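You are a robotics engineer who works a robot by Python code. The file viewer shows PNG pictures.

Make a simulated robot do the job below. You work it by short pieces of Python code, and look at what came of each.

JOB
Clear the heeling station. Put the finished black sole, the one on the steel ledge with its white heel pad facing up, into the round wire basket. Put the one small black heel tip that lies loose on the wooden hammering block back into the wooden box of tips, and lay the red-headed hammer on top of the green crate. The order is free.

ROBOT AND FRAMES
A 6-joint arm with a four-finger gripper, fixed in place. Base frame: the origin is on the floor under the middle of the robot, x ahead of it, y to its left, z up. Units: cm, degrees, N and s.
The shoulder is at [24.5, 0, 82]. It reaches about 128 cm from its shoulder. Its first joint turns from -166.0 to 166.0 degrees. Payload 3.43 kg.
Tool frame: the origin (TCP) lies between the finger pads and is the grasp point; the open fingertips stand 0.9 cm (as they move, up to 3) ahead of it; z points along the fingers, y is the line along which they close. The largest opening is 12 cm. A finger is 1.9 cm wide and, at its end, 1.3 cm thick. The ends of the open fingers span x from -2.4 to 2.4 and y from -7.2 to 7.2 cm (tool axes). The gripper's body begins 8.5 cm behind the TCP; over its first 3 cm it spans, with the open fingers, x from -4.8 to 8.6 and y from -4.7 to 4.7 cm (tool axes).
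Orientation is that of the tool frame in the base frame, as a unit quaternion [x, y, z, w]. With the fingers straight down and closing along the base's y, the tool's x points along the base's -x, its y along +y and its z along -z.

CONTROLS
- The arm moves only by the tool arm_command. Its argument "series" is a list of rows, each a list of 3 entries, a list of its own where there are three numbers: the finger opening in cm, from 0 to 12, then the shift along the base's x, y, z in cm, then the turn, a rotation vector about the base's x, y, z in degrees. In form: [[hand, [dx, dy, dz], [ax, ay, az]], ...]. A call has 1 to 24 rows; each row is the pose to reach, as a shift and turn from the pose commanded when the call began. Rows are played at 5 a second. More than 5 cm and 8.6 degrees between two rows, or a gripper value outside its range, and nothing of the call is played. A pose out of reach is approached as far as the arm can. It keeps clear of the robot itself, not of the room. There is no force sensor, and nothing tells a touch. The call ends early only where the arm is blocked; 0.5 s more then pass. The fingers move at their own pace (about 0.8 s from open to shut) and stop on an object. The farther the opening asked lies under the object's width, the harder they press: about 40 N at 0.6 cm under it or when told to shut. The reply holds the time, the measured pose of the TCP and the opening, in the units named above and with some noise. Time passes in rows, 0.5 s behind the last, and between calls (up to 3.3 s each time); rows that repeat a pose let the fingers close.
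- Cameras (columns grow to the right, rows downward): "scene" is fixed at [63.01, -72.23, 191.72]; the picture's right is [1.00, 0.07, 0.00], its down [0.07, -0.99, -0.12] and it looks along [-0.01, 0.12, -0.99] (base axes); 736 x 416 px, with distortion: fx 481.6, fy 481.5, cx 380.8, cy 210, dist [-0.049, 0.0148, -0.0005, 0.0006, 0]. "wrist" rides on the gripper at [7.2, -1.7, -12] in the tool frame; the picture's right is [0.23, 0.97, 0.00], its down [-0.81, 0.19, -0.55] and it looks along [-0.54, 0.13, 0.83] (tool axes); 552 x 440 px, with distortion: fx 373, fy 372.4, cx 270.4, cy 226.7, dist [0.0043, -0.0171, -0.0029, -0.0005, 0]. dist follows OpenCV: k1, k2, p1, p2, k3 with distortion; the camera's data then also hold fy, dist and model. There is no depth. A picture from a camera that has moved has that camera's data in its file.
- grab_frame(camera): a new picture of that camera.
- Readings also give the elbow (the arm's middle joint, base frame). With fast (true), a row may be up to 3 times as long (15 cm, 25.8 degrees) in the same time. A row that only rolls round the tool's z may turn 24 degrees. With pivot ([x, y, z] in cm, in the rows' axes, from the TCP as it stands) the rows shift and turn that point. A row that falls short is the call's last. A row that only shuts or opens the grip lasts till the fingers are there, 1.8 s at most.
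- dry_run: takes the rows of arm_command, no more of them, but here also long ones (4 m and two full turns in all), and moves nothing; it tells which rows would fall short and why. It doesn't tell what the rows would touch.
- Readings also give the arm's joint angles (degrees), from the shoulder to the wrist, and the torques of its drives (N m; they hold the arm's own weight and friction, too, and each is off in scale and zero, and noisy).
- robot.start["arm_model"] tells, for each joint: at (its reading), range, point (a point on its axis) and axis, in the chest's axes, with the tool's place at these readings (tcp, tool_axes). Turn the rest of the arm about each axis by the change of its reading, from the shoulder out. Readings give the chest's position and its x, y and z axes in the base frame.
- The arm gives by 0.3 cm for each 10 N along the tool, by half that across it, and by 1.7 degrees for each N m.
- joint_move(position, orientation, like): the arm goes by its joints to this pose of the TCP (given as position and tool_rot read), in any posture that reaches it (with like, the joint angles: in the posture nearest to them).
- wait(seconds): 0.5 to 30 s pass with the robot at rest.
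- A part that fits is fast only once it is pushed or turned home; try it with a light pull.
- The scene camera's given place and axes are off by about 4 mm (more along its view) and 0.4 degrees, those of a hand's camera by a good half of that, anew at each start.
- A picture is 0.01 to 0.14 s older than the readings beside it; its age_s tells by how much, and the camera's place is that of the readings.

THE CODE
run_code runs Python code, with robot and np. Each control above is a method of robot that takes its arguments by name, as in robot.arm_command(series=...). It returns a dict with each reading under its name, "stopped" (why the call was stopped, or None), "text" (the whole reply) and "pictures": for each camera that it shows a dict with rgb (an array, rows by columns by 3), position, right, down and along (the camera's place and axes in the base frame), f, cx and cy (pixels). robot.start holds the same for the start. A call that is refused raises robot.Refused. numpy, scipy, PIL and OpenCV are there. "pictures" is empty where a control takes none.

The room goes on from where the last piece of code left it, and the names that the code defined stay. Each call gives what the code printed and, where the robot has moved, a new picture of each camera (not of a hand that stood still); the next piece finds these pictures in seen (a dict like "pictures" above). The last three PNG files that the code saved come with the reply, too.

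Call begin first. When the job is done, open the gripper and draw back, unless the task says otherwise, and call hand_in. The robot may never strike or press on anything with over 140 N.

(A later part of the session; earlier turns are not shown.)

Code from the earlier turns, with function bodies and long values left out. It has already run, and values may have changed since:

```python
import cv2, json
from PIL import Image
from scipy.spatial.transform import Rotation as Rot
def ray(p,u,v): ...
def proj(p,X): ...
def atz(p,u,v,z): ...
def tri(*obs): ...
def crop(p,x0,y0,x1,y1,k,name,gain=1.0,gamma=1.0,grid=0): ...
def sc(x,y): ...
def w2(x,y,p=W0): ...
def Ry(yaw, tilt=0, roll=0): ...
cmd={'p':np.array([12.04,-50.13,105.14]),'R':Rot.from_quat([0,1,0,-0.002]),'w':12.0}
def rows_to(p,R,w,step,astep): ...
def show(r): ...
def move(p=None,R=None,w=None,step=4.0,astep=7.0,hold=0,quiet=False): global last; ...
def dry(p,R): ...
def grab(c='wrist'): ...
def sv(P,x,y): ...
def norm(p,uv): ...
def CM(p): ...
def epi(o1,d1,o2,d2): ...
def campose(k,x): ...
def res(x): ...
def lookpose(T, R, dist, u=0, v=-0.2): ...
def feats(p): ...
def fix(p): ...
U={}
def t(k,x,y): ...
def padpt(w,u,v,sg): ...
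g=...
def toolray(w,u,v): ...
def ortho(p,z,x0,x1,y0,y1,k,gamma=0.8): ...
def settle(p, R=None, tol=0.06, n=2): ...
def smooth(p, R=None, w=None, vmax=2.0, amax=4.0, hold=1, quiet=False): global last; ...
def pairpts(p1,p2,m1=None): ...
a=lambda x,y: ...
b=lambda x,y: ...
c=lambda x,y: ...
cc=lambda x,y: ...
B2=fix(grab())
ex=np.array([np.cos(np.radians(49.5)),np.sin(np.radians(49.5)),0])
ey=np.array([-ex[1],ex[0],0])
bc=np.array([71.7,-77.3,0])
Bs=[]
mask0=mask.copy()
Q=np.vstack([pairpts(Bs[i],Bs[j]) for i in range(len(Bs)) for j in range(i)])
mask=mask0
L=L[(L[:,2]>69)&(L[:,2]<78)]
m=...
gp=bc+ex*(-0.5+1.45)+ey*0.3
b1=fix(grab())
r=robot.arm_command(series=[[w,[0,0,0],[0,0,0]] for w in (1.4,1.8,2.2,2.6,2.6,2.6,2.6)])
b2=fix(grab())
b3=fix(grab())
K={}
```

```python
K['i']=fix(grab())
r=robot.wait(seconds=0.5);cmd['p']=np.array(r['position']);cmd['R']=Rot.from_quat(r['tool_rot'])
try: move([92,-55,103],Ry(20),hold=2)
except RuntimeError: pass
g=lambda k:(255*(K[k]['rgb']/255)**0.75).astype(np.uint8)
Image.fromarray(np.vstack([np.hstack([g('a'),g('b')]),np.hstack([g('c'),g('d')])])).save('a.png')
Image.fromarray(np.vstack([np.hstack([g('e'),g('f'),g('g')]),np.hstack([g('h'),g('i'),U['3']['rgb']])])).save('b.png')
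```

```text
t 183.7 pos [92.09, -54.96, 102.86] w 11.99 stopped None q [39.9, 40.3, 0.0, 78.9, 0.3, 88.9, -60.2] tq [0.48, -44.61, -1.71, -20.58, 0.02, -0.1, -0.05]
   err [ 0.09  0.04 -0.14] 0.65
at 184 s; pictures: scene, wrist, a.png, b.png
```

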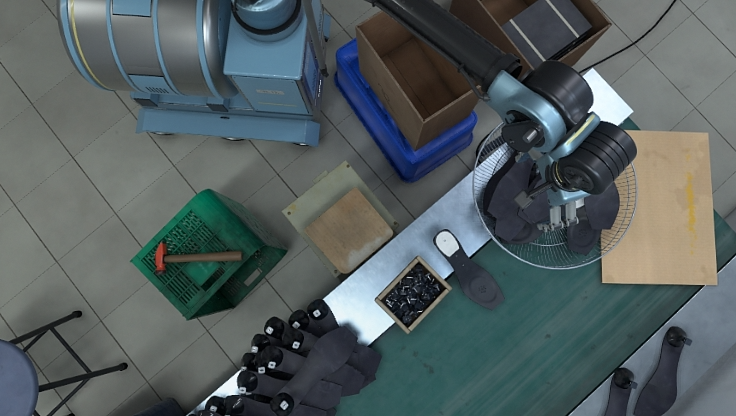

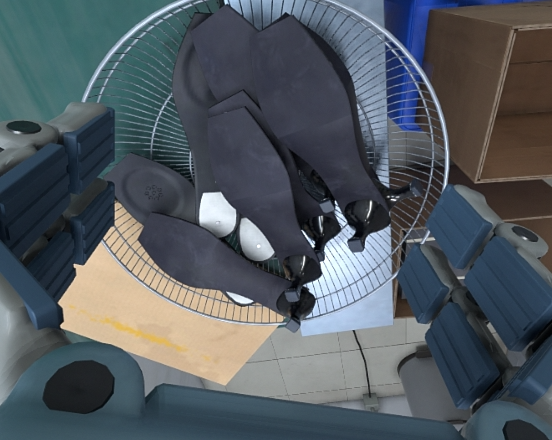

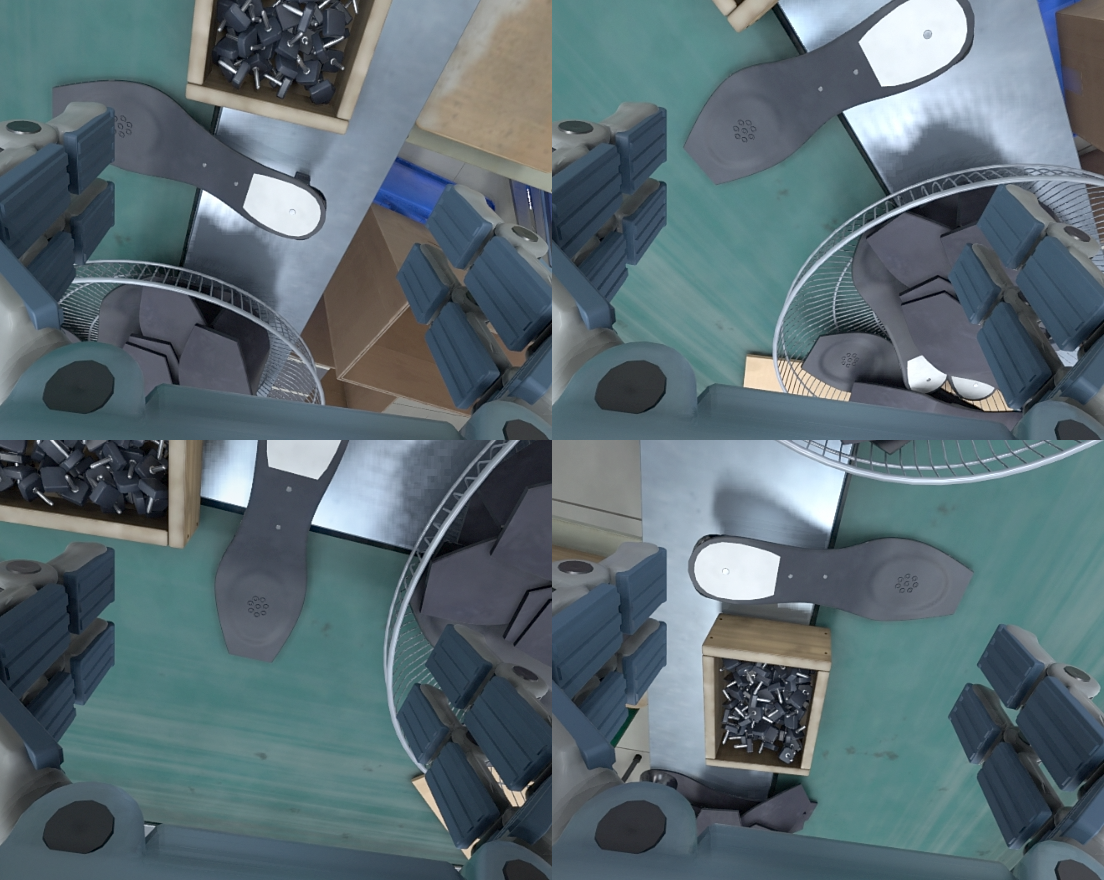

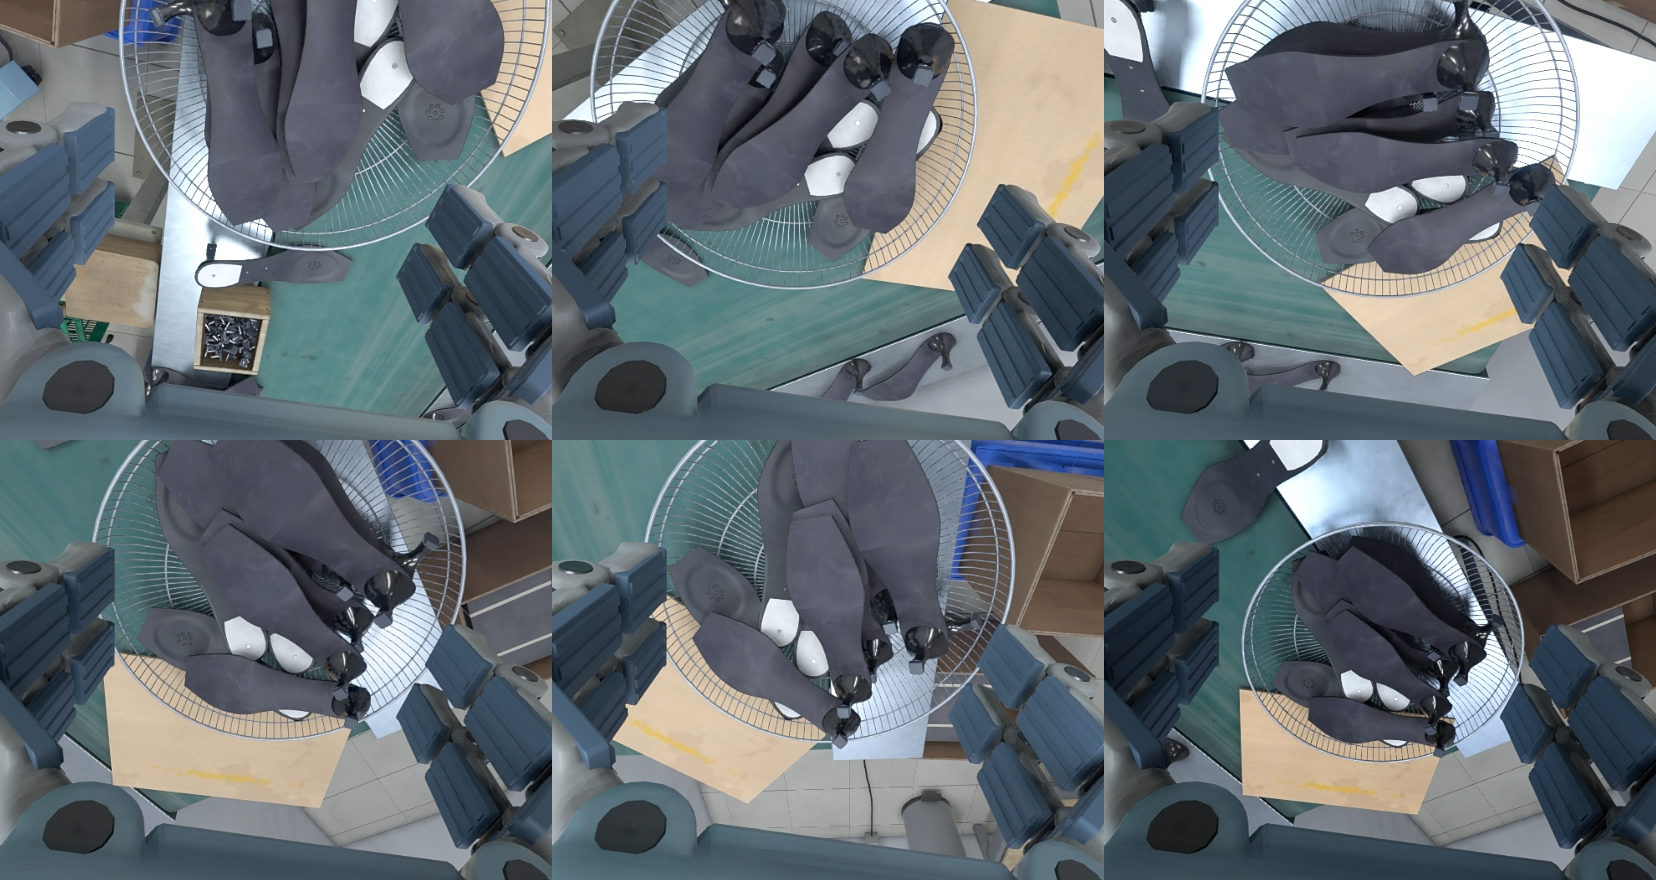

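```python
K['j']=fix(seen['wrist'])
def sweep(views,x0,x1,y0,y1,zs,k=5,win=9):
    xs=np.arange(x0,x1,1/k);ys=np.arange(y1,y0,-1/k);xx,yy=np.meshgrid(xs,ys)
    ims=[]
    for p in views:
        gI=np.log(cv2.GaussianBlur(p['rgb'].astype(np.float32).mean(2),(0,0),0.8)+8);ims.append(gI-cv2.GaussianBlur(gI,(0,0),6))
    cost=[];cols=[]
    for z in zs:
        st=[];ms=[];cs=[]
        for p,im in zip(views,ims):
            Xc=(np.stack([xx,yy,np.full_like(xx,z)],-1)-p['position'])@CM(p)
            u=(Xc[...,0]/Xc[...,2]*p['f']+p['cx']).astype(np.float32);v=(Xc[...,1]/Xc[...,2]*p['fy']+p['cy']).astype(np.float32)
            st.append(cv2.remap(im,u,v,cv2.INTER_LINEAR));ms.append(cv2.remap(mask0,u,v,cv2.INTER_NEAREST)>0);cs.append(cv2.remap(p['rgb'],u,v,cv2.INTER_LINEAR))
        num=0;den=0
        bl=lambda a:cv2.GaussianBlur(a.astype(np.float32),(0,0),win/2.5)
        st=[a-bl(a) for a in st];sd=[np.sqrt(bl(a*a)+1e-4) for a in st]
        for i in range(len(st)):
            for j in range(i):
                m=ms[i]&ms[j];num=num+m*bl(st[i]*st[j])/sd[i]/sd[j];den=den+m
        cost.append(num/(den+1));cols.append(sum(c*m[...,None].astype(float) for c,m in zip(cs,ms))/(sum(m.astype(float) for m in ms)[...,None]+1e-6))
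    cost=np.array(cost);b_=cost.argmax(0);cols=np.array(cols)
    return xs,ys,np.array(zs)[b_],cost.max(0),np.take_along_axis(cols,b_[None,...,None],0)[0]
xs,ys,Z,Cf,Col=sweep([K[k] for k in 'efghij']+[U['3']],82,126,-71,-27,np.arange(69,86,0.25))
im=cv2.resize((255*(Col/255)**0.7).astype(np.uint8),None,fx=5,fy=5,interpolation=cv2.INTER_CUBIC)
for x in range(84,126,2):
    cv2.putText(im,str(x),(int((x-82)*25)-10,12),0,0.4,(255,0,0),1)
    for y in range(-70,-27,2):
        i=int((-27-y)*5);j=int((x-82)*5)
        if np.hypot(x-103,y+49)<20.5 and Cf[i,j]>0.2: cv2.putText(im,'%.1f'%Z[i,j],(j*5-14,i*5+4),0,0.38,(255,255,0),1)
for y in range(-70,-27,2): cv2.putText(im,str(y),(0,int((-27-y)*25)+4),0,0.4,(255,0,0),1)
Image.fromarray(im).save('a.png')
Image.fromarray(np.hstack([ortho(h,75.6,66,77,-83,-72,40,0.6) for h in (b3,K['a'],K['d'],K['c'])])).save('b.png')
```

```text
at 184 s; pictures: a.png, b.png
```

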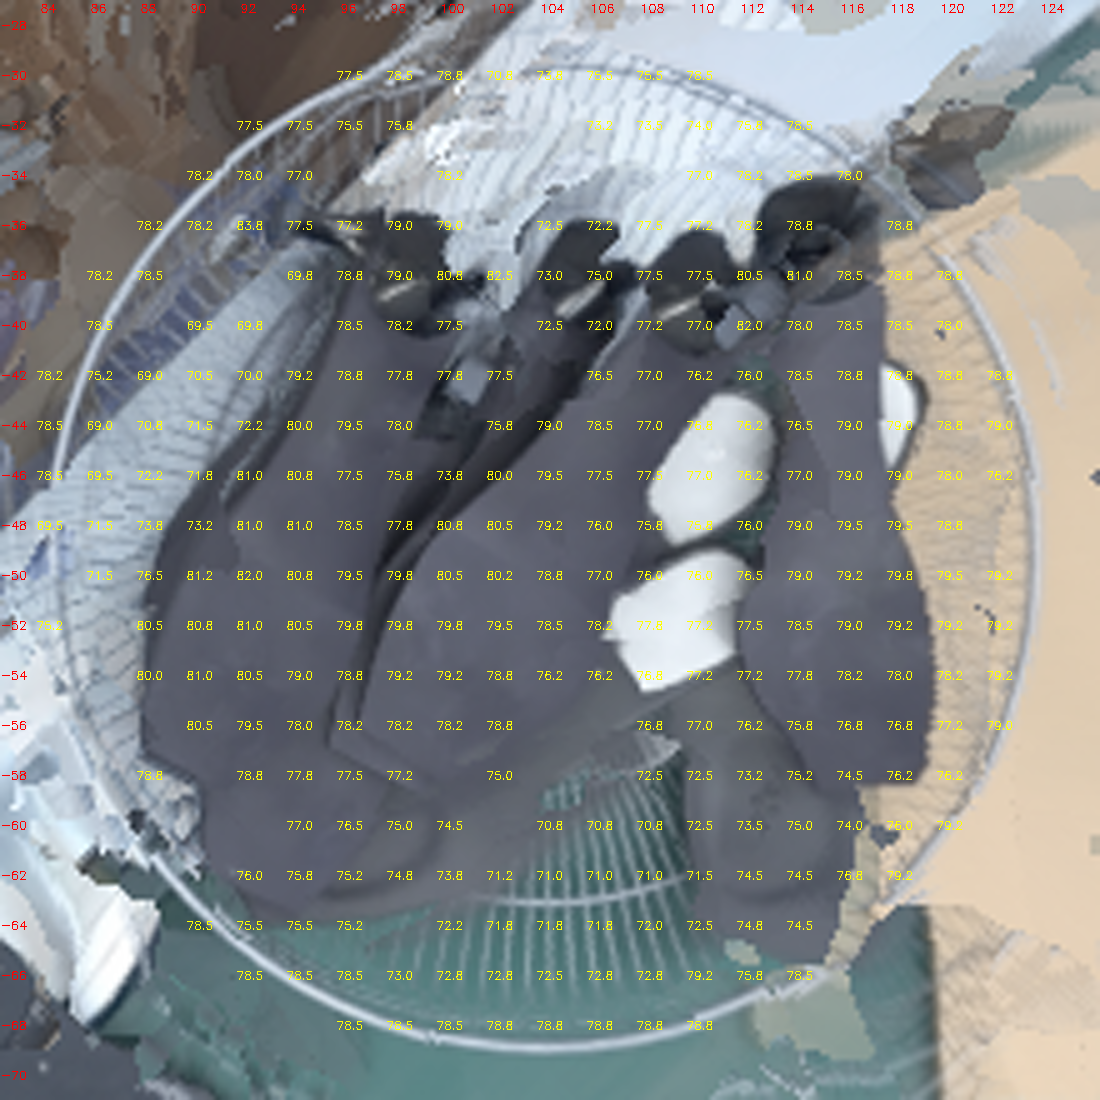

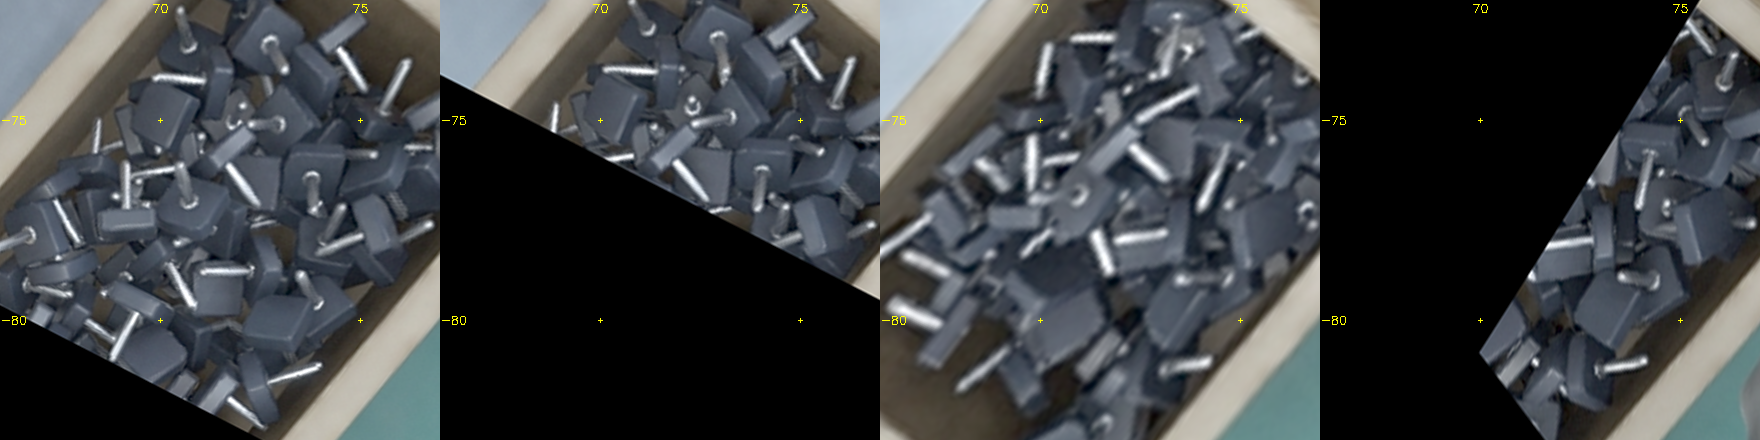

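```python
ka=lambda x,y:(K['a'],x,y);kb=lambda x,y:(K['b'],x-552,y);kc=lambda x,y:(K['c'],x,y-440);kd=lambda x,y:(K['d'],x-552,y-440)
n0=tri(ka(292,211),kb(927,34),kd(725,571));n1=tri(ka(236,184),kb(856,72),kc(289,489),kd(790,576));n2=tri(ka(204,165),kb(820,89),kc(278,527),kd(825,577));fl=tri(kb(744,130),kc(258,606),kd(906,582))
t1=tri(kb(683,147),kc(227,656),kd(955,615));t2=tri(kb(716,184),kc(274,661),kd(972,574))
print(n0,n1,n2,fl,t1,t2,sep='\n')
so=n0[0]*[1,1,0];sa=(fl[0]-n0[0])*[1,1,0];sa/=np.linalg.norm(sa);sb=np.array([-sa[1],sa[0],0]);syaw=np.degrees(np.arctan2(sa[1],sa[0]));print(syaw)
for q in (n0,n1,n2,fl,t1,t2): print(((q[0]-so)@sa).round(2),((q[0]-so)@sb).round(2),q[0][2])
prof=([-3,0,2.5,4.76,7.6,10,12,15.6,21.5],[77.2,76.6,75.6,74.4,72.7,71.1,70.2,69.8,70.1])
def solemap(p,k=30):
    ss,tt=np.meshgrid(np.arange(-5,24,1/k),np.arange(5,-5,-1/k));Xs=so+ss[...,None]*sa+tt[...,None]*sb;Xs[...,2]=np.interp(ss,*prof)
    uv=proj(p,Xs.reshape(-1,3)).astype(np.float32).reshape(*ss.shape,2)
    im=cv2.remap((255*(p['rgb']/255)**0.7).astype(np.uint8),uv[...,0],uv[...,1],cv2.INTER_CUBIC)
    for x in range(-4,24,2):
        cv2.putText(im,str(x),(int((x+5)*k)-5,12),0,0.4,(255,0,0),1)
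        for y in range(-4,5,2): cv2.drawMarker(im,(int((x+5)*k),int((5-y)*k)),(255,255,0),0,5)
    return im
Image.fromarray(np.vstack([solemap(K[k]) for k in 'abd'])).save('a.png')
R=Ry(syaw-90,-25);pp=lookpose(so+sa*7+[0,0,73],R,36);print(pp)
dry(pp,R)
```

```text
(array([ 78.23, -64.05,  76.42]), [0.08, 0.13, 0.06])
(array([ 81.62, -67.4 ,  74.55]), [0.07, 0.14, 0.03, 0.08])
(array([ 83.65, -69.46,  72.88]), [0.07, 0.14, 0.01, 0.09])
(array([ 89.32, -74.95,  69.81]), [0.07, 0.05, 0.03])
(array([ 91.89, -80.07,  70.62]), [0.28, 0.17, 0.15])
(array([ 94.66, -76.69,  70.92]), [0.1, 0.16, 0.19])
-44.50496010832543
0.0 0.0 76.42
4.77 -0.01 74.55
7.66 -0.06 72.88
15.55 0.0 69.81
20.97 -1.85 70.62
20.58 2.5 70.92
[ 92.33588444 -57.46517326  89.66128937]
every row is in reach
at 184 s; pictures: scene, wrist, a.png
```

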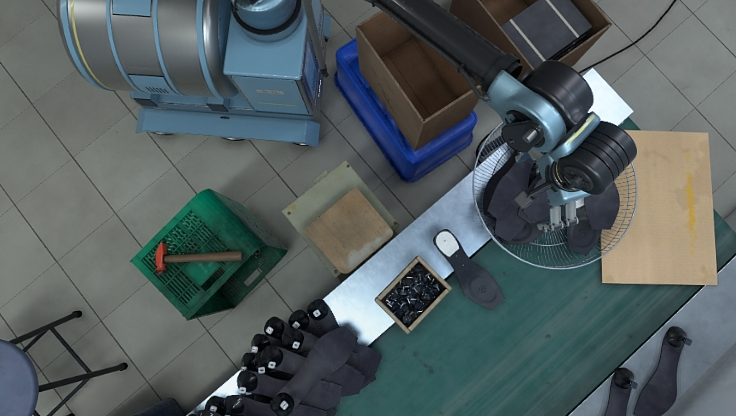

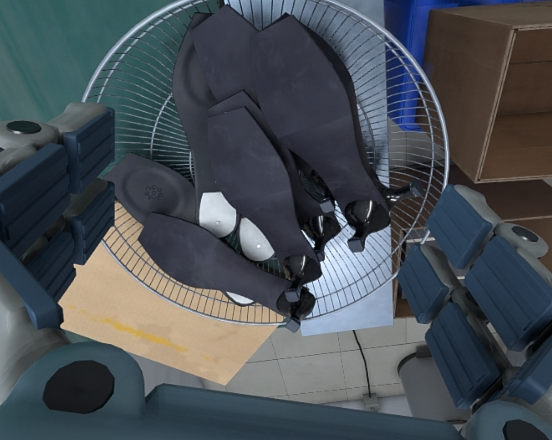

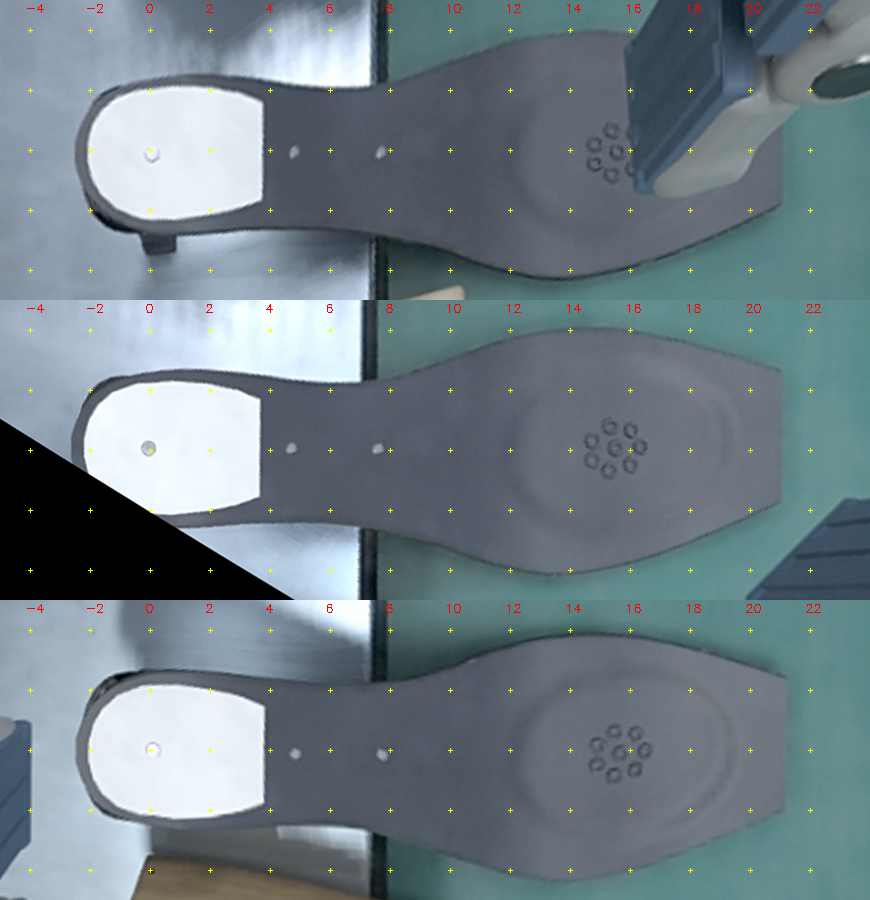

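```python
Rg=Ry(syaw,27);wp=so+sa*5.5+sb*(-0.15)+[0,0,73.93];tz=Rg.apply([0,0,1]);pg=wp-1.9*tz;print(pg,tz)
for yw,tl,rl in ((65,0,8),(65,0,-8),(65,0,0)):
    R=Ry(yw,tl,rl);print(rl,R.apply([0,0,1]).round(2));dry([107,-59,79.8],R)
smooth(pg-14*tz,Rg,w=6.3,vmax=3,amax=6,hold=1)
smooth(pg-6*tz,vmax=2,hold=2)
g1=fix(grab());Image.fromarray(solemap(g1)).save('a.png')
def overlay(p,pts,name,k=2):
    im=cv2.resize((255*(p['rgb']/255)**0.75).astype(np.uint8),None,fx=k,fy=k,interpolation=cv2.INTER_CUBIC)
    for u,v in proj(p,pts): cv2.drawMarker(im,(int((u+.5)*k),int((v+.5)*k)),(255,0,0),0,8)
    Image.fromarray(im).save(name)
overlay(g1,[pg+Rg.apply([x,y,1.7]) for x in (-2.4,0,2.4) for y in (-5.4,-3.15,3.15,5.4)]+[n1[0],n2[0]],'b.png')
```

```text
[ 82.6625827  -68.61696395  75.6229124 ] [-0.32378138  0.31823418 -0.89100652]
8 [ 0.13 -0.06 -0.99]
every row is in reach
-8 [-0.13  0.06 -0.99]
would fall short: row 1 (row 1: the arm is stretched; short by 7.4 cm and 12.0 degrees; no clear posture reaches the last pose from here; it does with the tool turned by [-12.0, -27.0, 0.0] degrees about the base axes)
0 [ 0.  0. -1.]
every row is in reach
!!! deviation [2.23 9.54 7.6 ] 36.3 time: 186.2
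position: [89.43, -63.53, 95.7]
tool_rot: [0.089, 0.989, 0.044, -0.109]
width: 6.29
joint angles: [44.0, 60.2, 0.0, 71.8, -3.5, 102.3, -34.1]
joint torques: [-0.42, -52.0, -1.22, -19.57, -0.17, 0.64, -0.07]
elbow: [55.45, -30.1, 107.11]
out of reach, approached as far as the arm can: row 10 (row 10: the arm is stretched; short by 1.3 cm and 4.0 degrees)
joints allow a turn about the tool's z of: [200.0, -130.0]
chest position: [25.64, 0.13, 81.65]
chest axes: [[0.9999, 0.0, -0.0134], [0.0, 1.0, 0.0001], [0.0134, -0.0001, 0.9999]]
Traceback (most recent call last):
  File "code37", line 5, in <module>
    smooth(pg-14*tz,Rg,w=6.3,vmax=3,amax=6,hold=1)
    ~~~~~~^^^^^^^^^^^^^^^^^^^^^^^^^^^^^^^^^^^^^^^^
  File "code21", line 15, in smooth
    print('!!! deviation',err.round(2),round(ea,1),r['text']);raise RuntimeError('stopped')
                                                              ^^^^^^^^^^^^^^^^^^^^^^^^^^^^^
RuntimeError: stopped
at 186 s; pictures: scene, wrist
```

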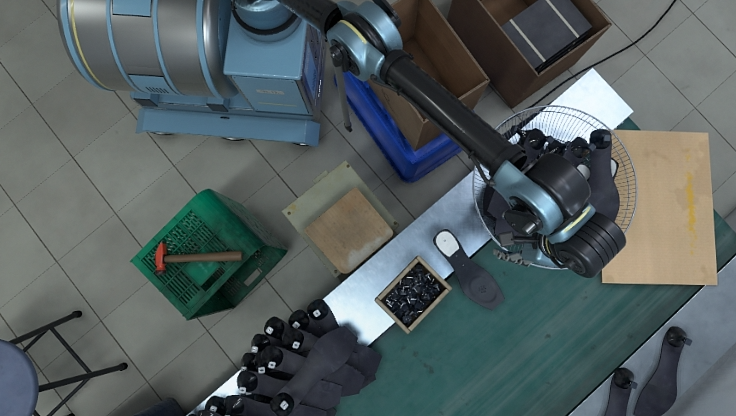

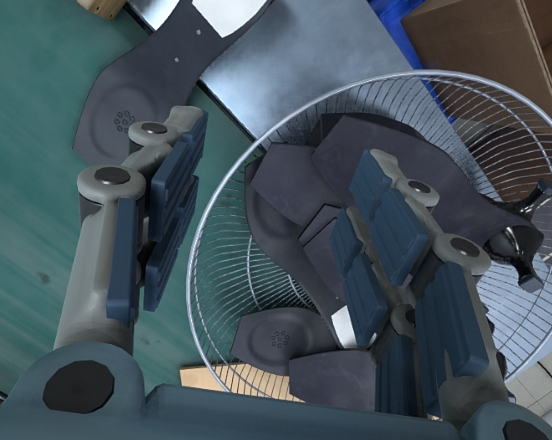

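```python
r=robot.wait(seconds=0.5);cmd['p']=np.array(r['position']);cmd['R']=Rot.from_quat(r['tool_rot']);cmd['w']=6.3
def check(way):
    rows=[[cmd['w'],(np.array(p)-cmd['p']).tolist(),(R*cmd['R'].inv()).as_rotvec(degrees=True).tolist()] for p,R in way]
    t=robot.dry_run(series=rows)['text'];print(t);return t.startswith('every')
Rg=Ry(syaw,15);tz=Rg.apply([0,0,1]);pg=wp-1.5*tz;print(pg,tz)
way=[([84,-63,93],Ry(-10,10)),(pg+[0,0,11],Rg),(pg-6*tz,Rg),(pg,Rg)]
if check(way):
    smooth(*way[0],vmax=3,amax=6);smooth(*way[1],vmax=3,amax=6);smooth(*way[2],vmax=2,hold=2)
    g1=fix(grab());Image.fromarray(solemap(g1)).save('a.png')
    def overlay(p,pts,name,k=2):
        im=cv2.resize((255*(p['rgb']/255)**0.75).astype(np.uint8),None,fx=k,fy=k,interpolation=cv2.INTER_CUBIC)
        for u,v in proj(p,pts): cv2.drawMarker(im,(int((u+.5)*k),int((v+.5)*k)),(255,0,0),0,8)
        Image.fromarray(im).save(name)
    overlay(g1,[pg+Rg.apply([x,y,1.5-0.21*x]) for x in (-2.4,0,2.4) for y in (-5.4,-3.15,3.15,5.4)]+[n1[0],n2[0]],'b.png')
```

```text
[ 82.32427872 -68.28445598  75.37888874] [-0.18458709  0.18142465 -0.96592583]
every row is in reach
t 188.0 pos [84.05, -63.07, 93.33] w 6.29 stopped None q [45.7, 44.4, 0.0, 89.2, -5.4, 97.6, -35.7] tq [1.29, -46.51, -1.12, -20.29, -0.33, 0.35, -0.06]
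   err [ 0.05 -0.07  0.33] 0.39
t 190.6 pos [82.38, -68.34, 86.33] w 6.29 stopped None q [50.0, 54.7, 0.0, 89.7, -1.3, 104.2, -5.5] tq [1.23, -50.97, -0.59, -19.75, -0.14, 0.6, -0.01]
   err [ 0.06 -0.06 -0.05] 0.69
t 192.1 pos [83.56, -69.47, 81.16] w 6.29 stopped None q [49.8, 58.2, 0.0, 93.1, -1.3, 104.2, -5.4] tq [0.97, -52.91, -0.73, -20.36, -0.09, 0.64, 0.05]
   err [ 0.13 -0.1  -0.01] 0.65
at 192 s; pictures: scene, wrist, a.png, b.png
```

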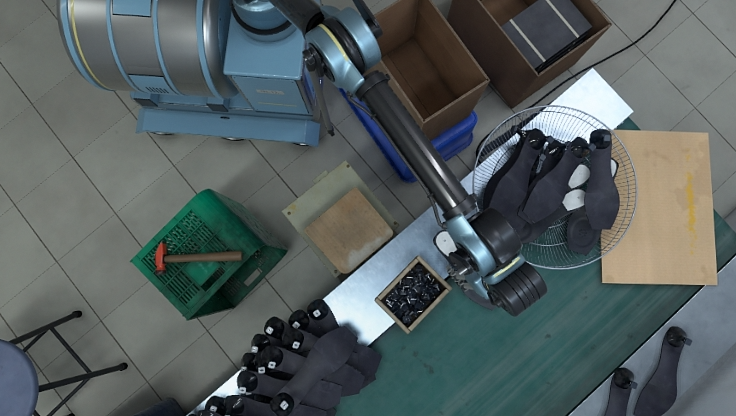

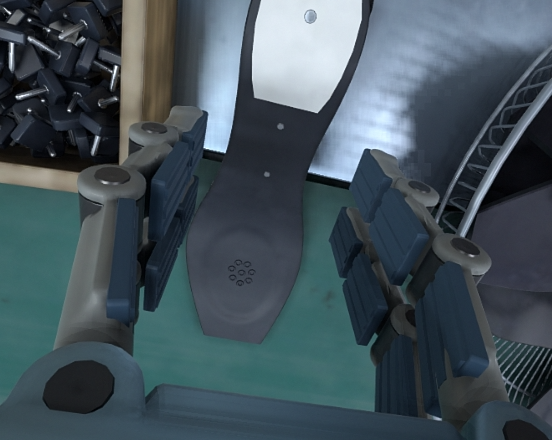

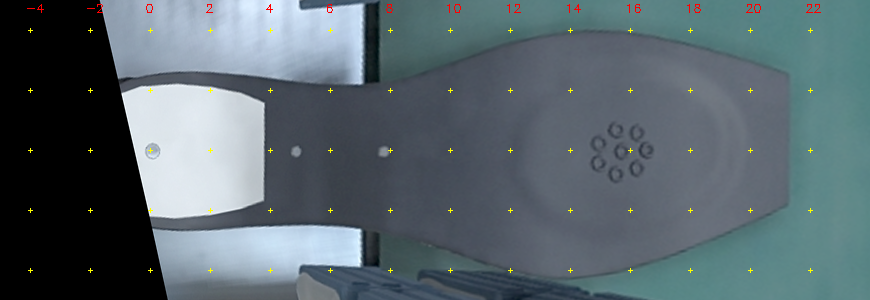

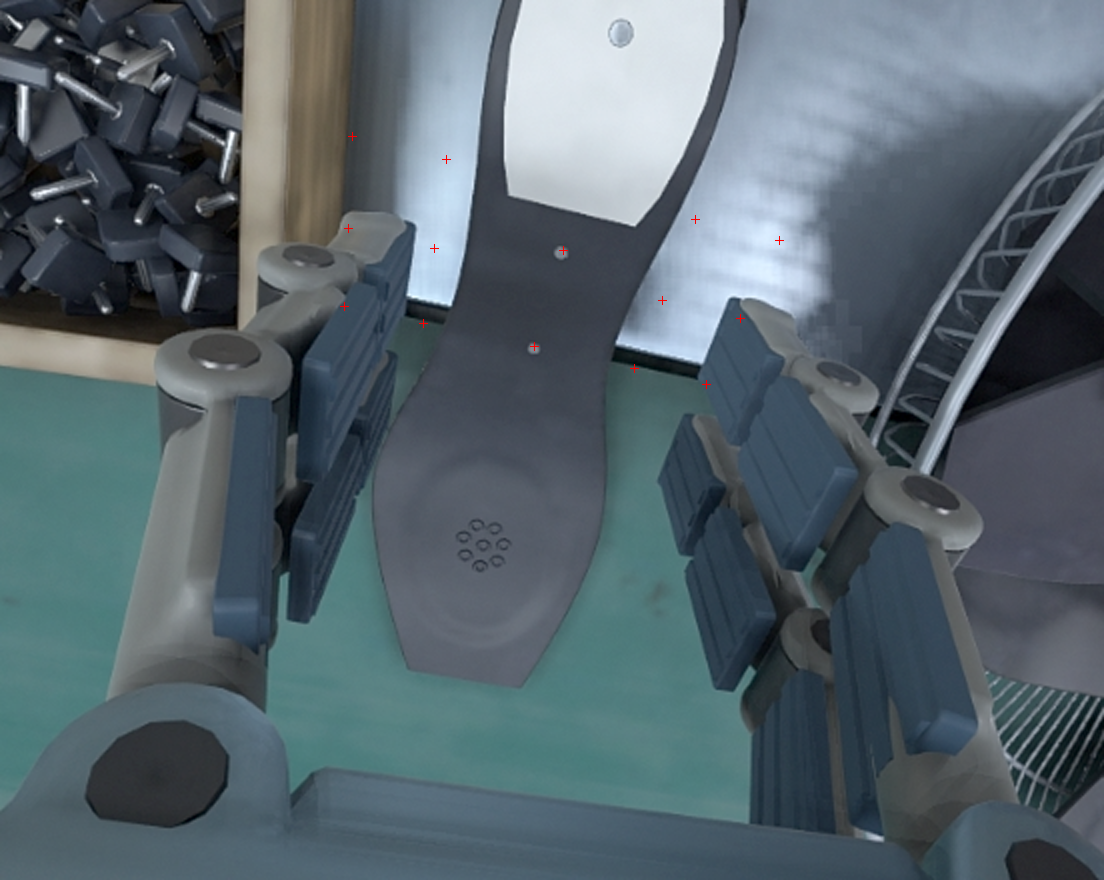

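```python
Rg=Ry(syaw-2,15);tz=Rg.apply([0,0,1]);pg=wp-1.5*tz+sb*0.05
smooth(pg-3*tz,Rg,w=6.0,vmax=1,hold=1)
smooth(pg,vmax=0.8,hold=2)
g2=fix(grab());overlay(g2,[n1[0],n2[0],fl[0]],'b.png')
```

```text
t 193.4 pos [82.95, -68.96, 78.36] w 5.98 stopped None q [49.9, 57.3, 0.0, 97.8, -1.0, 104.3, -3.7] tq [0.16, -51.87, -1.1, -20.36, -0.14, 0.62, -0.03]
   err [ 0.07 -0.14  0.08] 0.65
t 195.1 pos [82.51, -68.33, 75.55] w 5.98 stopped None q [50.0, 57.0, 0.0, 101.8, -1.0, 104.4, -3.8] tq [0.5, -50.8, -0.95, -20.72, -0.08, 0.7, 0.02]
   err [ 0.16 -0.07  0.17] 0.65
at 195 s; pictures: scene, wrist, b.png
```

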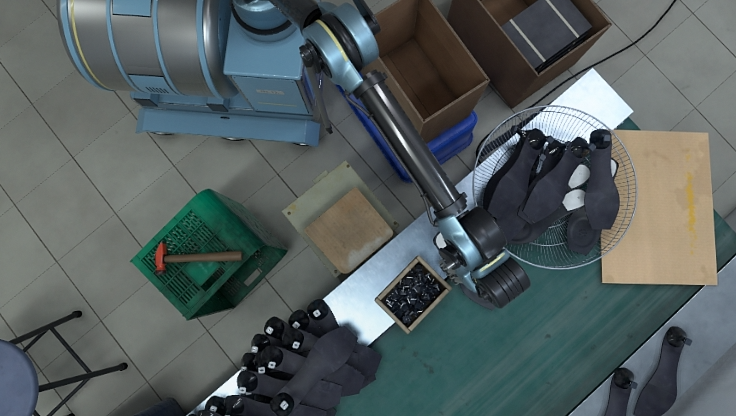

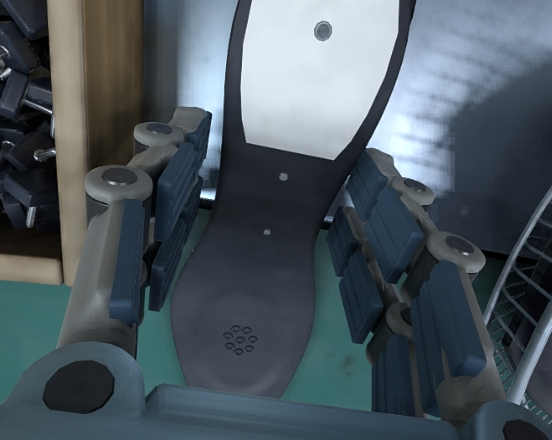

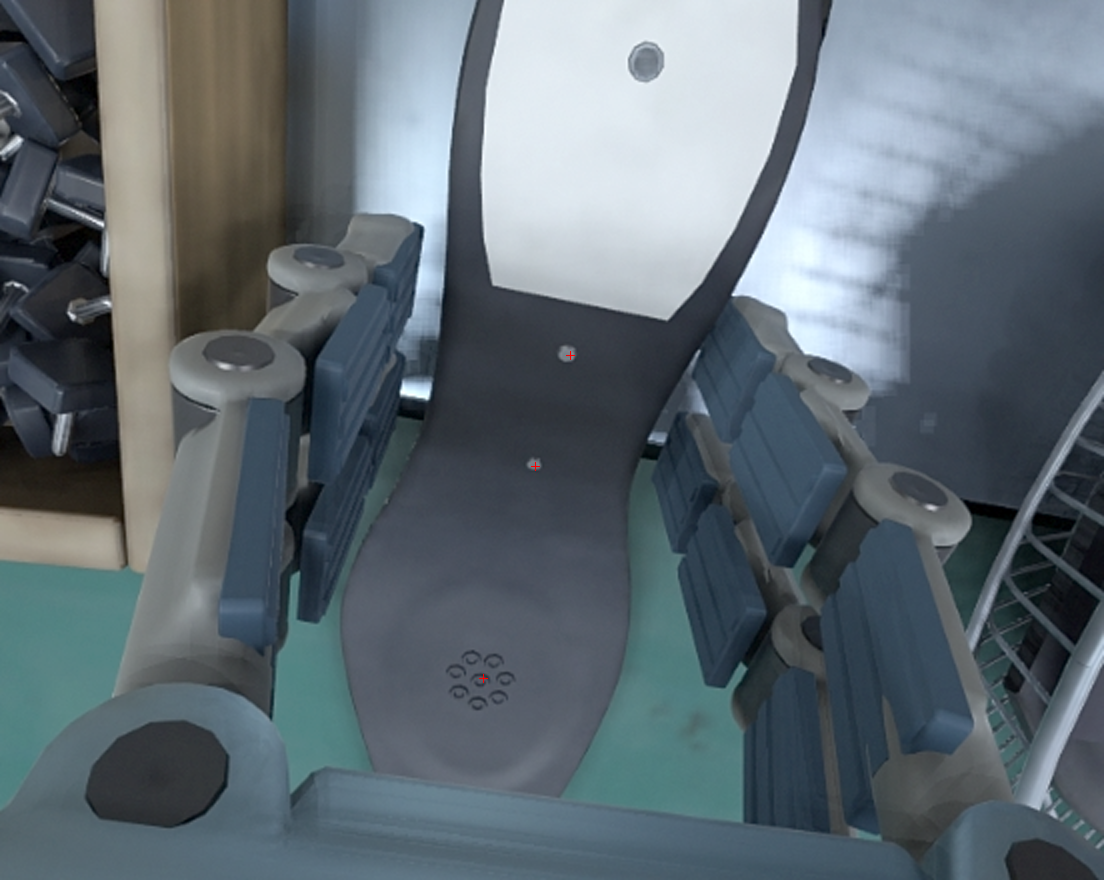

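```python
move(cmd['p']-sa*0.15+[0,0,-0.1],hold=1)
r=robot.arm_command(series=[[w,[0,0,0],[0,0,0]] for w in (5.6,5.25,4.9,4.55,4.2,4.2,4.2)]);cmd['w']=4.2;last=r;show(r)
g3=fix(grab());rg=r
smooth(cmd['p']+[0,0,2.5],vmax=0.6,hold=2)
g4=fix(grab())
Image.fromarray(np.hstack([(255*(h['rgb']/255)**0.75).astype(np.uint8) for h in (g3,g4)])).resize((1656,660),Image.LANCZOS).save('a.png')
```

```text
t 195.7 pos [82.38, -68.35, 75.35] w 5.98 stopped None q [50.0, 56.8, 0.0, 102.2, -1.0, 104.3, -3.8] tq [0.42, -50.42, -0.95, -19.83, -0.09, 0.75, 0.09]
   err [ 0.14 -0.2   0.07] 0.65
t 197.8 pos [82.42, -68.31, 75.34] w 5.14 stopped None q [50.1, 56.7, 0.0, 102.3, -0.6, 104.1, -3.4] tq [0.61, -50.84, -0.9, -19.78, -0.22, 0.59, 0.12]
t 199.8 pos [82.31, -68.32, 77.71] w 5.14 stopped None q [50.1, 56.0, 0.0, 99.7, -0.7, 104.2, -3.3] tq [1.25, -52.1, -0.65, -19.91, -0.1, 0.7, -0.03]
   err [ 0.07 -0.17 -0.07] 0.71
at 200 s; pictures: scene, wrist, a.png
```

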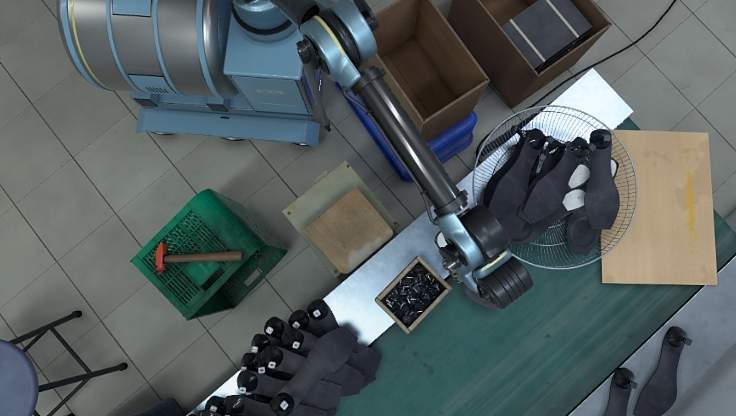

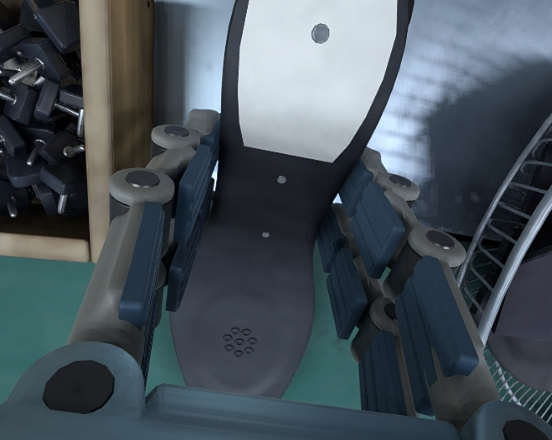

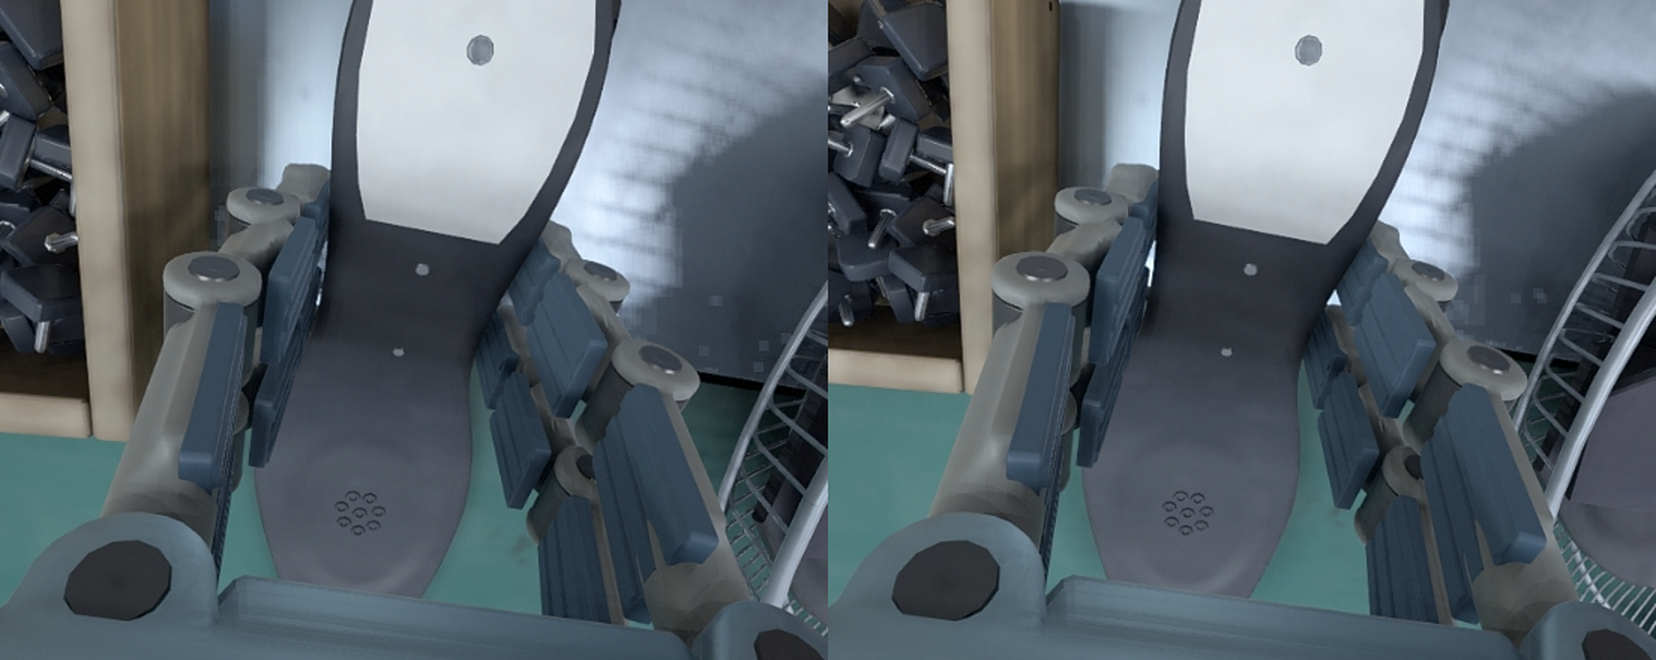

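```python
from scipy.ndimage import median_filter,map_coordinates
from scipy.optimize import minimize
hb=tri(a(412,532),b(559,362),cc(1443,286),(U['k'],257,311));print('heel tip',hb,(hb[0]-so)@sa,(hb[0]-so)@sb)
xx,yy=np.meshgrid(xs,ys);rr=np.hypot(xx-104,yy+49.2)
floor=np.interp(rr,[0,10,13.8,17,18.7,19.2,19.8,20.2],[70.3,70.8,71.4,72.8,74.3,78.6,78.6,70])
poly=np.array([(88,-57.5),(90.3,-60),(90.5,-62),(93,-63.8),(98.5,-63.3),(102.5,-60.5),(104,-58.3),(108,-56),(109.3,-57),(109.5,-62),(111.5,-65.5),(115.5,-65.5),(116.5,-58.5),(119.2,-58.2),(119,-51),(117.6,-47),(119,-43),(117,-36),(112,-35),(105,-36),(95,-35.5),(94.5,-39),(88,-49)])
m=np.zeros(Z.shape,np.uint8);cv2.fillPoly(m,[np.c_[(poly[:,0]-82)*5,(-27-poly[:,1])*5].round().astype(np.int32)],1)
Zm=median_filter(Z,9);white=(Col.mean(2)>150)&(xx>105)&(xx<113.5)&(yy<-42)&(yy>-55.5);Zm[cv2.dilate(white.astype(np.uint8),np.ones((3,3)))>0]=76.6
HM=np.where(m>0,np.maximum(Zm,floor),floor)
hm=lambda Xp:map_coordinates(HM,[(-27-Xp[:,1])*5,(Xp[:,0]-82)*5],order=1,mode='nearest')
prof=([-2.5,0,2.5,4.77,7.66,10.3,12.5,15.5,18,21],[76.9,76.42,75.6,74.55,72.88,71.2,70.2,69.8,70.0,70.75])
wid=([-2.5,-1.5,1,5.5,8,11,14,17,21],[0.8,2.1,2.6,2.35,2.5,3.6,4.1,3.6,2.2])
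SP=[so+sa*s_+sb*t_*np.interp(s_,*wid)+[0,0,np.interp(s_,*prof)-0.45] for s_ in np.arange(-2.5,21.1,0.75) for t_ in (-1,-.5,0,.5,1)]
nplate=len(SP)
SP+=[np.array([hb[0][0],hb[0][1],z_])+sa*u_*rd+sb*v_*rd for z_,rd in((70.2,.7),(72,.65),(74,1.1),(75.3,2)) for u_,v_ in((1,1),(1,-1),(-1,1),(-1,-1))]
SP=np.array(SP);com=so+sa*7.5+[0,0,72.8]
Rgm=Rot.from_quat(rg['tool_rot']);pgm=np.array(rg['position'])
ST=Rgm.inv().apply(SP-pgm);comT=Rgm.inv().apply(com-pgm);nailT=Rgm.inv().apply(n0[0]-pgm)
FT=np.array([[x,sg*y,z_] for x in(-2.4,-1.2,0,1.2,2.4) for sg in(-1,1) for y,z_ in((2.6,2.9),(3.3,2.9),(4.2,2.8),(5,1))])
def rest(cx,cy,yw):
    best=None
    for tl in np.arange(-22,6,1.5):
        for rl in np.arange(-20,21,2.5):
            R=Ry(yw,tl,rl);Xp=R.apply(ST-comT)+[cx,cy,0];z=(hm(Xp)-Xp[:,2]).max()
            if best is None or z<best[0]: best=(z,tl,rl)
    z,tl,rl=best;R=Ry(yw,tl,rl);p=np.array([cx,cy,z])-R.apply(comT);Fp=p+R.apply(FT);Xp=p+R.apply(ST)
    return z,tl,rl,p,(Fp[:,2]-hm(Fp)).min(),np.hypot(Xp[:,0]-104,Xp[:,1]+49.2).max(),Xp[nplate:nplate+4,2].min()
out=[]
for yw in (20,35,50,60,70,80):
    for cx in (106.5,108,109.5,111):
        for cy in (-56,-57.5,-59):
            q=rest(cx,cy,yw);out.append((yw,cx,cy)+q)
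for o in sorted([o for o in out if o[8]<18.6],key=lambda o:o[3])[:25]: print(o[:3],'z %.1f tilt %.0f roll %.0f'%o[3:6],o[6].round(1),'fing %.1f rmax %.1f heel %.1f'%o[7:])
```

```text
heel tip (array([ 77.2 , -63.25,  70.49]), [0.02, 0.18, 0.16, 0.05]) -1.2953622680077899 -0.15144832327137997
(35, 108, -59) z 77.9 tilt -10 roll -18 [106.5 -61.   79.5] fing 2.0 rmax 18.2 heel 71.5
(35, 109.5, -59) z 78.0 tilt -12 roll -20 [108.  -61.1  79.4] fing 1.2 rmax 17.9 heel 71.4
(60, 108, -56) z 78.0 tilt -13 roll 12 [106.5 -58.   79.5] fing -1.0 rmax 17.4 heel 71.4
(50, 106.5, -56) z 78.0 tilt -13 roll 15 [104.6 -57.7  79.5] fing -3.4 rmax 16.9 heel 71.4
(50, 108, -56) z 78.0 tilt -13 roll 12 [106.2 -57.8  79.6] fing -1.7 rmax 16.7 heel 71.4
(35, 106.5, -57.5) z 78.1 tilt -10 roll 8 [104.4 -58.8  79.7] fing -2.7 rmax 17.3 heel 71.7
(35, 108, -57.5) z 78.1 tilt -13 roll -2 [106.1 -59.2  79.6] fing -0.5 rmax 16.8 heel 71.3
(50, 106.5, -57.5) z 78.1 tilt -8 roll 8 [104.9 -59.3  79.8] fing -0.6 rmax 18.5 heel 72.0
(20, 108, -59) z 78.1 tilt -13 roll 2 [105.7 -59.9  79.7] fing -0.5 rmax 18.2 heel 71.4
(35, 109.5, -57.5) z 78.1 tilt -14 roll -18 [107.9 -59.6  79.5] fing 1.3 rmax 17.5 heel 71.1
(70, 108, -56) z 78.2 tilt -13 roll 15 [106.8 -58.2  79.7] fing -0.5 rmax 18.0 heel 71.6
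(60, 109.5, -56) z 78.2 tilt -14 roll 18 [107.8 -58.   79.6] fing -0.4 rmax 17.6 heel 71.5
(50, 108, -57.5) z 78.3 tilt -12 roll 10 [106.3 -59.3  79.9] fing 0.4 rmax 18.3 heel 71.8
(35, 108, -56) z 78.3 tilt -16 roll 8 [105.8 -57.4  79.7] fing -2.8 rmax 15.4 heel 71.2
(35, 109.5, -56) z 78.3 tilt -18 roll -2 [107.5 -57.7  79.6] fing -0.5 rmax 16.9 heel 71.0
(70, 109.5, -56) z 78.3 tilt -13 roll 20 [108.1 -58.2  79.8] fing -0.4 rmax 18.3 heel 71.8
(50, 109.5, -56) z 78.3 tilt -18 roll 20 [107.4 -57.7  79.6] fing -0.9 rmax 16.6 heel 71.3
(70, 106.5, -56) z 78.4 tilt -14 roll -10 [106.1 -58.6  79.8] fing -0.4 rmax 17.5 heel 71.4
(60, 106.5, -56) z 78.4 tilt -16 roll -5 [105.5 -58.4  79.8] fing -1.5 rmax 17.1 heel 71.3
(80, 108, -56) z 78.4 tilt -13 roll -8 [108.  -58.6  79.9] fing 0.6 rmax 18.2 heel 71.6
(50, 109.5, -57.5) z 78.5 tilt -13 roll -2 [108.1 -59.6  80. ] fing 1.1 rmax 18.1 heel 71.7
(80, 106.5, -56) z 78.5 tilt -14 roll -20 [106.9 -58.6  79.8] fing -0.4 rmax 17.6 heel 71.5
(35, 111, -56) z 78.5 tilt -19 roll -10 [109.1 -58.   79.7] fing 0.5 rmax 18.4 heel 70.9
(50, 111, -56) z 78.6 tilt -19 roll 8 [109.2 -58.   79.9] fing 0.0 rmax 16.6 heel 71.2
(50, 111, -57.5) z 78.6 tilt -14 roll -8 [109.7 -59.7  80.1] fing 1.2 rmax 18.1 heel 71.6
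at 200 s; pictures: none, as the robot has not moved
```

```python
Rp=Ry(50,-12.5,7);pp=np.array([106.8,-59.3,80.1])
way=[(cmd['p']+[0,0,7],Rg),([84,-67,90],Ry(-40,-12)),([92,-64,90],Ry(50,-12.5,7)),([104,-60,88],Rp),(pp+[0,0,5],Rp),(pp,Rp)]
if check(way):
    for p_,R_ in way[:5]: smooth(p_,R_,vmax=2,amax=5,hold=1)
    g5=fix(grab())
    Xp=pp+Rp.apply(ST);overlay(g5,np.vstack([Xp[0:nplate:5],Xp[4:nplate:5],Xp[nplate:nplate+4],pp+Rp.apply(FT)]),'b.png')
```

```text
every row is in reach
t 201.3 pos [82.32, -68.4, 84.93] w 5.14 stopped None q [50.2, 54.7, 0.0, 91.6, -0.7, 104.2, -3.4] tq [0.76, -51.68, -1.18, -20.01, 0.04, 0.64, 0.09]
   err [ 0.08 -0.25  0.15] 0.71
t 203.7 pos [84.04, -67.17, 89.92] w 5.14 stopped None q [49.6, 37.2, 0.0, 99.0, 2.4, 77.6, -9.6] tq [0.33, -44.36, -0.34, -22.07, 0.15, -0.43, 0.01]
   err [ 0.04 -0.17 -0.08] 0.33
t 209.9 pos [92.04, -64.17, 89.92] w 5.14 stopped None q [47.7, 45.5, 0.0, 92.9, 14.1, 84.2, -97.3] tq [0.77, -48.51, -0.69, -21.31, 0.63, -0.17, 0.08]
   err [ 0.04 -0.17 -0.08] 0.3
t 212.4 pos [104.07, -60.0, 87.81] w 5.14 stopped None q [40.7, 56.1, 0.0, 86.0, 13.3, 82.6, -90.5] tq [1.03, -53.33, -0.23, -21.68, 0.51, -0.31, 0.05]
   err [ 0.07  0.   -0.19] 0.56
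t 213.8 pos [106.88, -59.53, 85.12] w 5.14 stopped None q [39.3, 60.1, 0.0, 85.9, 13.1, 82.2, -89.1] tq [0.43, -55.39, -0.65, -21.23, 0.7, -0.19, 0.01]
   err [ 0.08 -0.23  0.02] 0.56
at 214 s; pictures: scene, wrist, b.png
```

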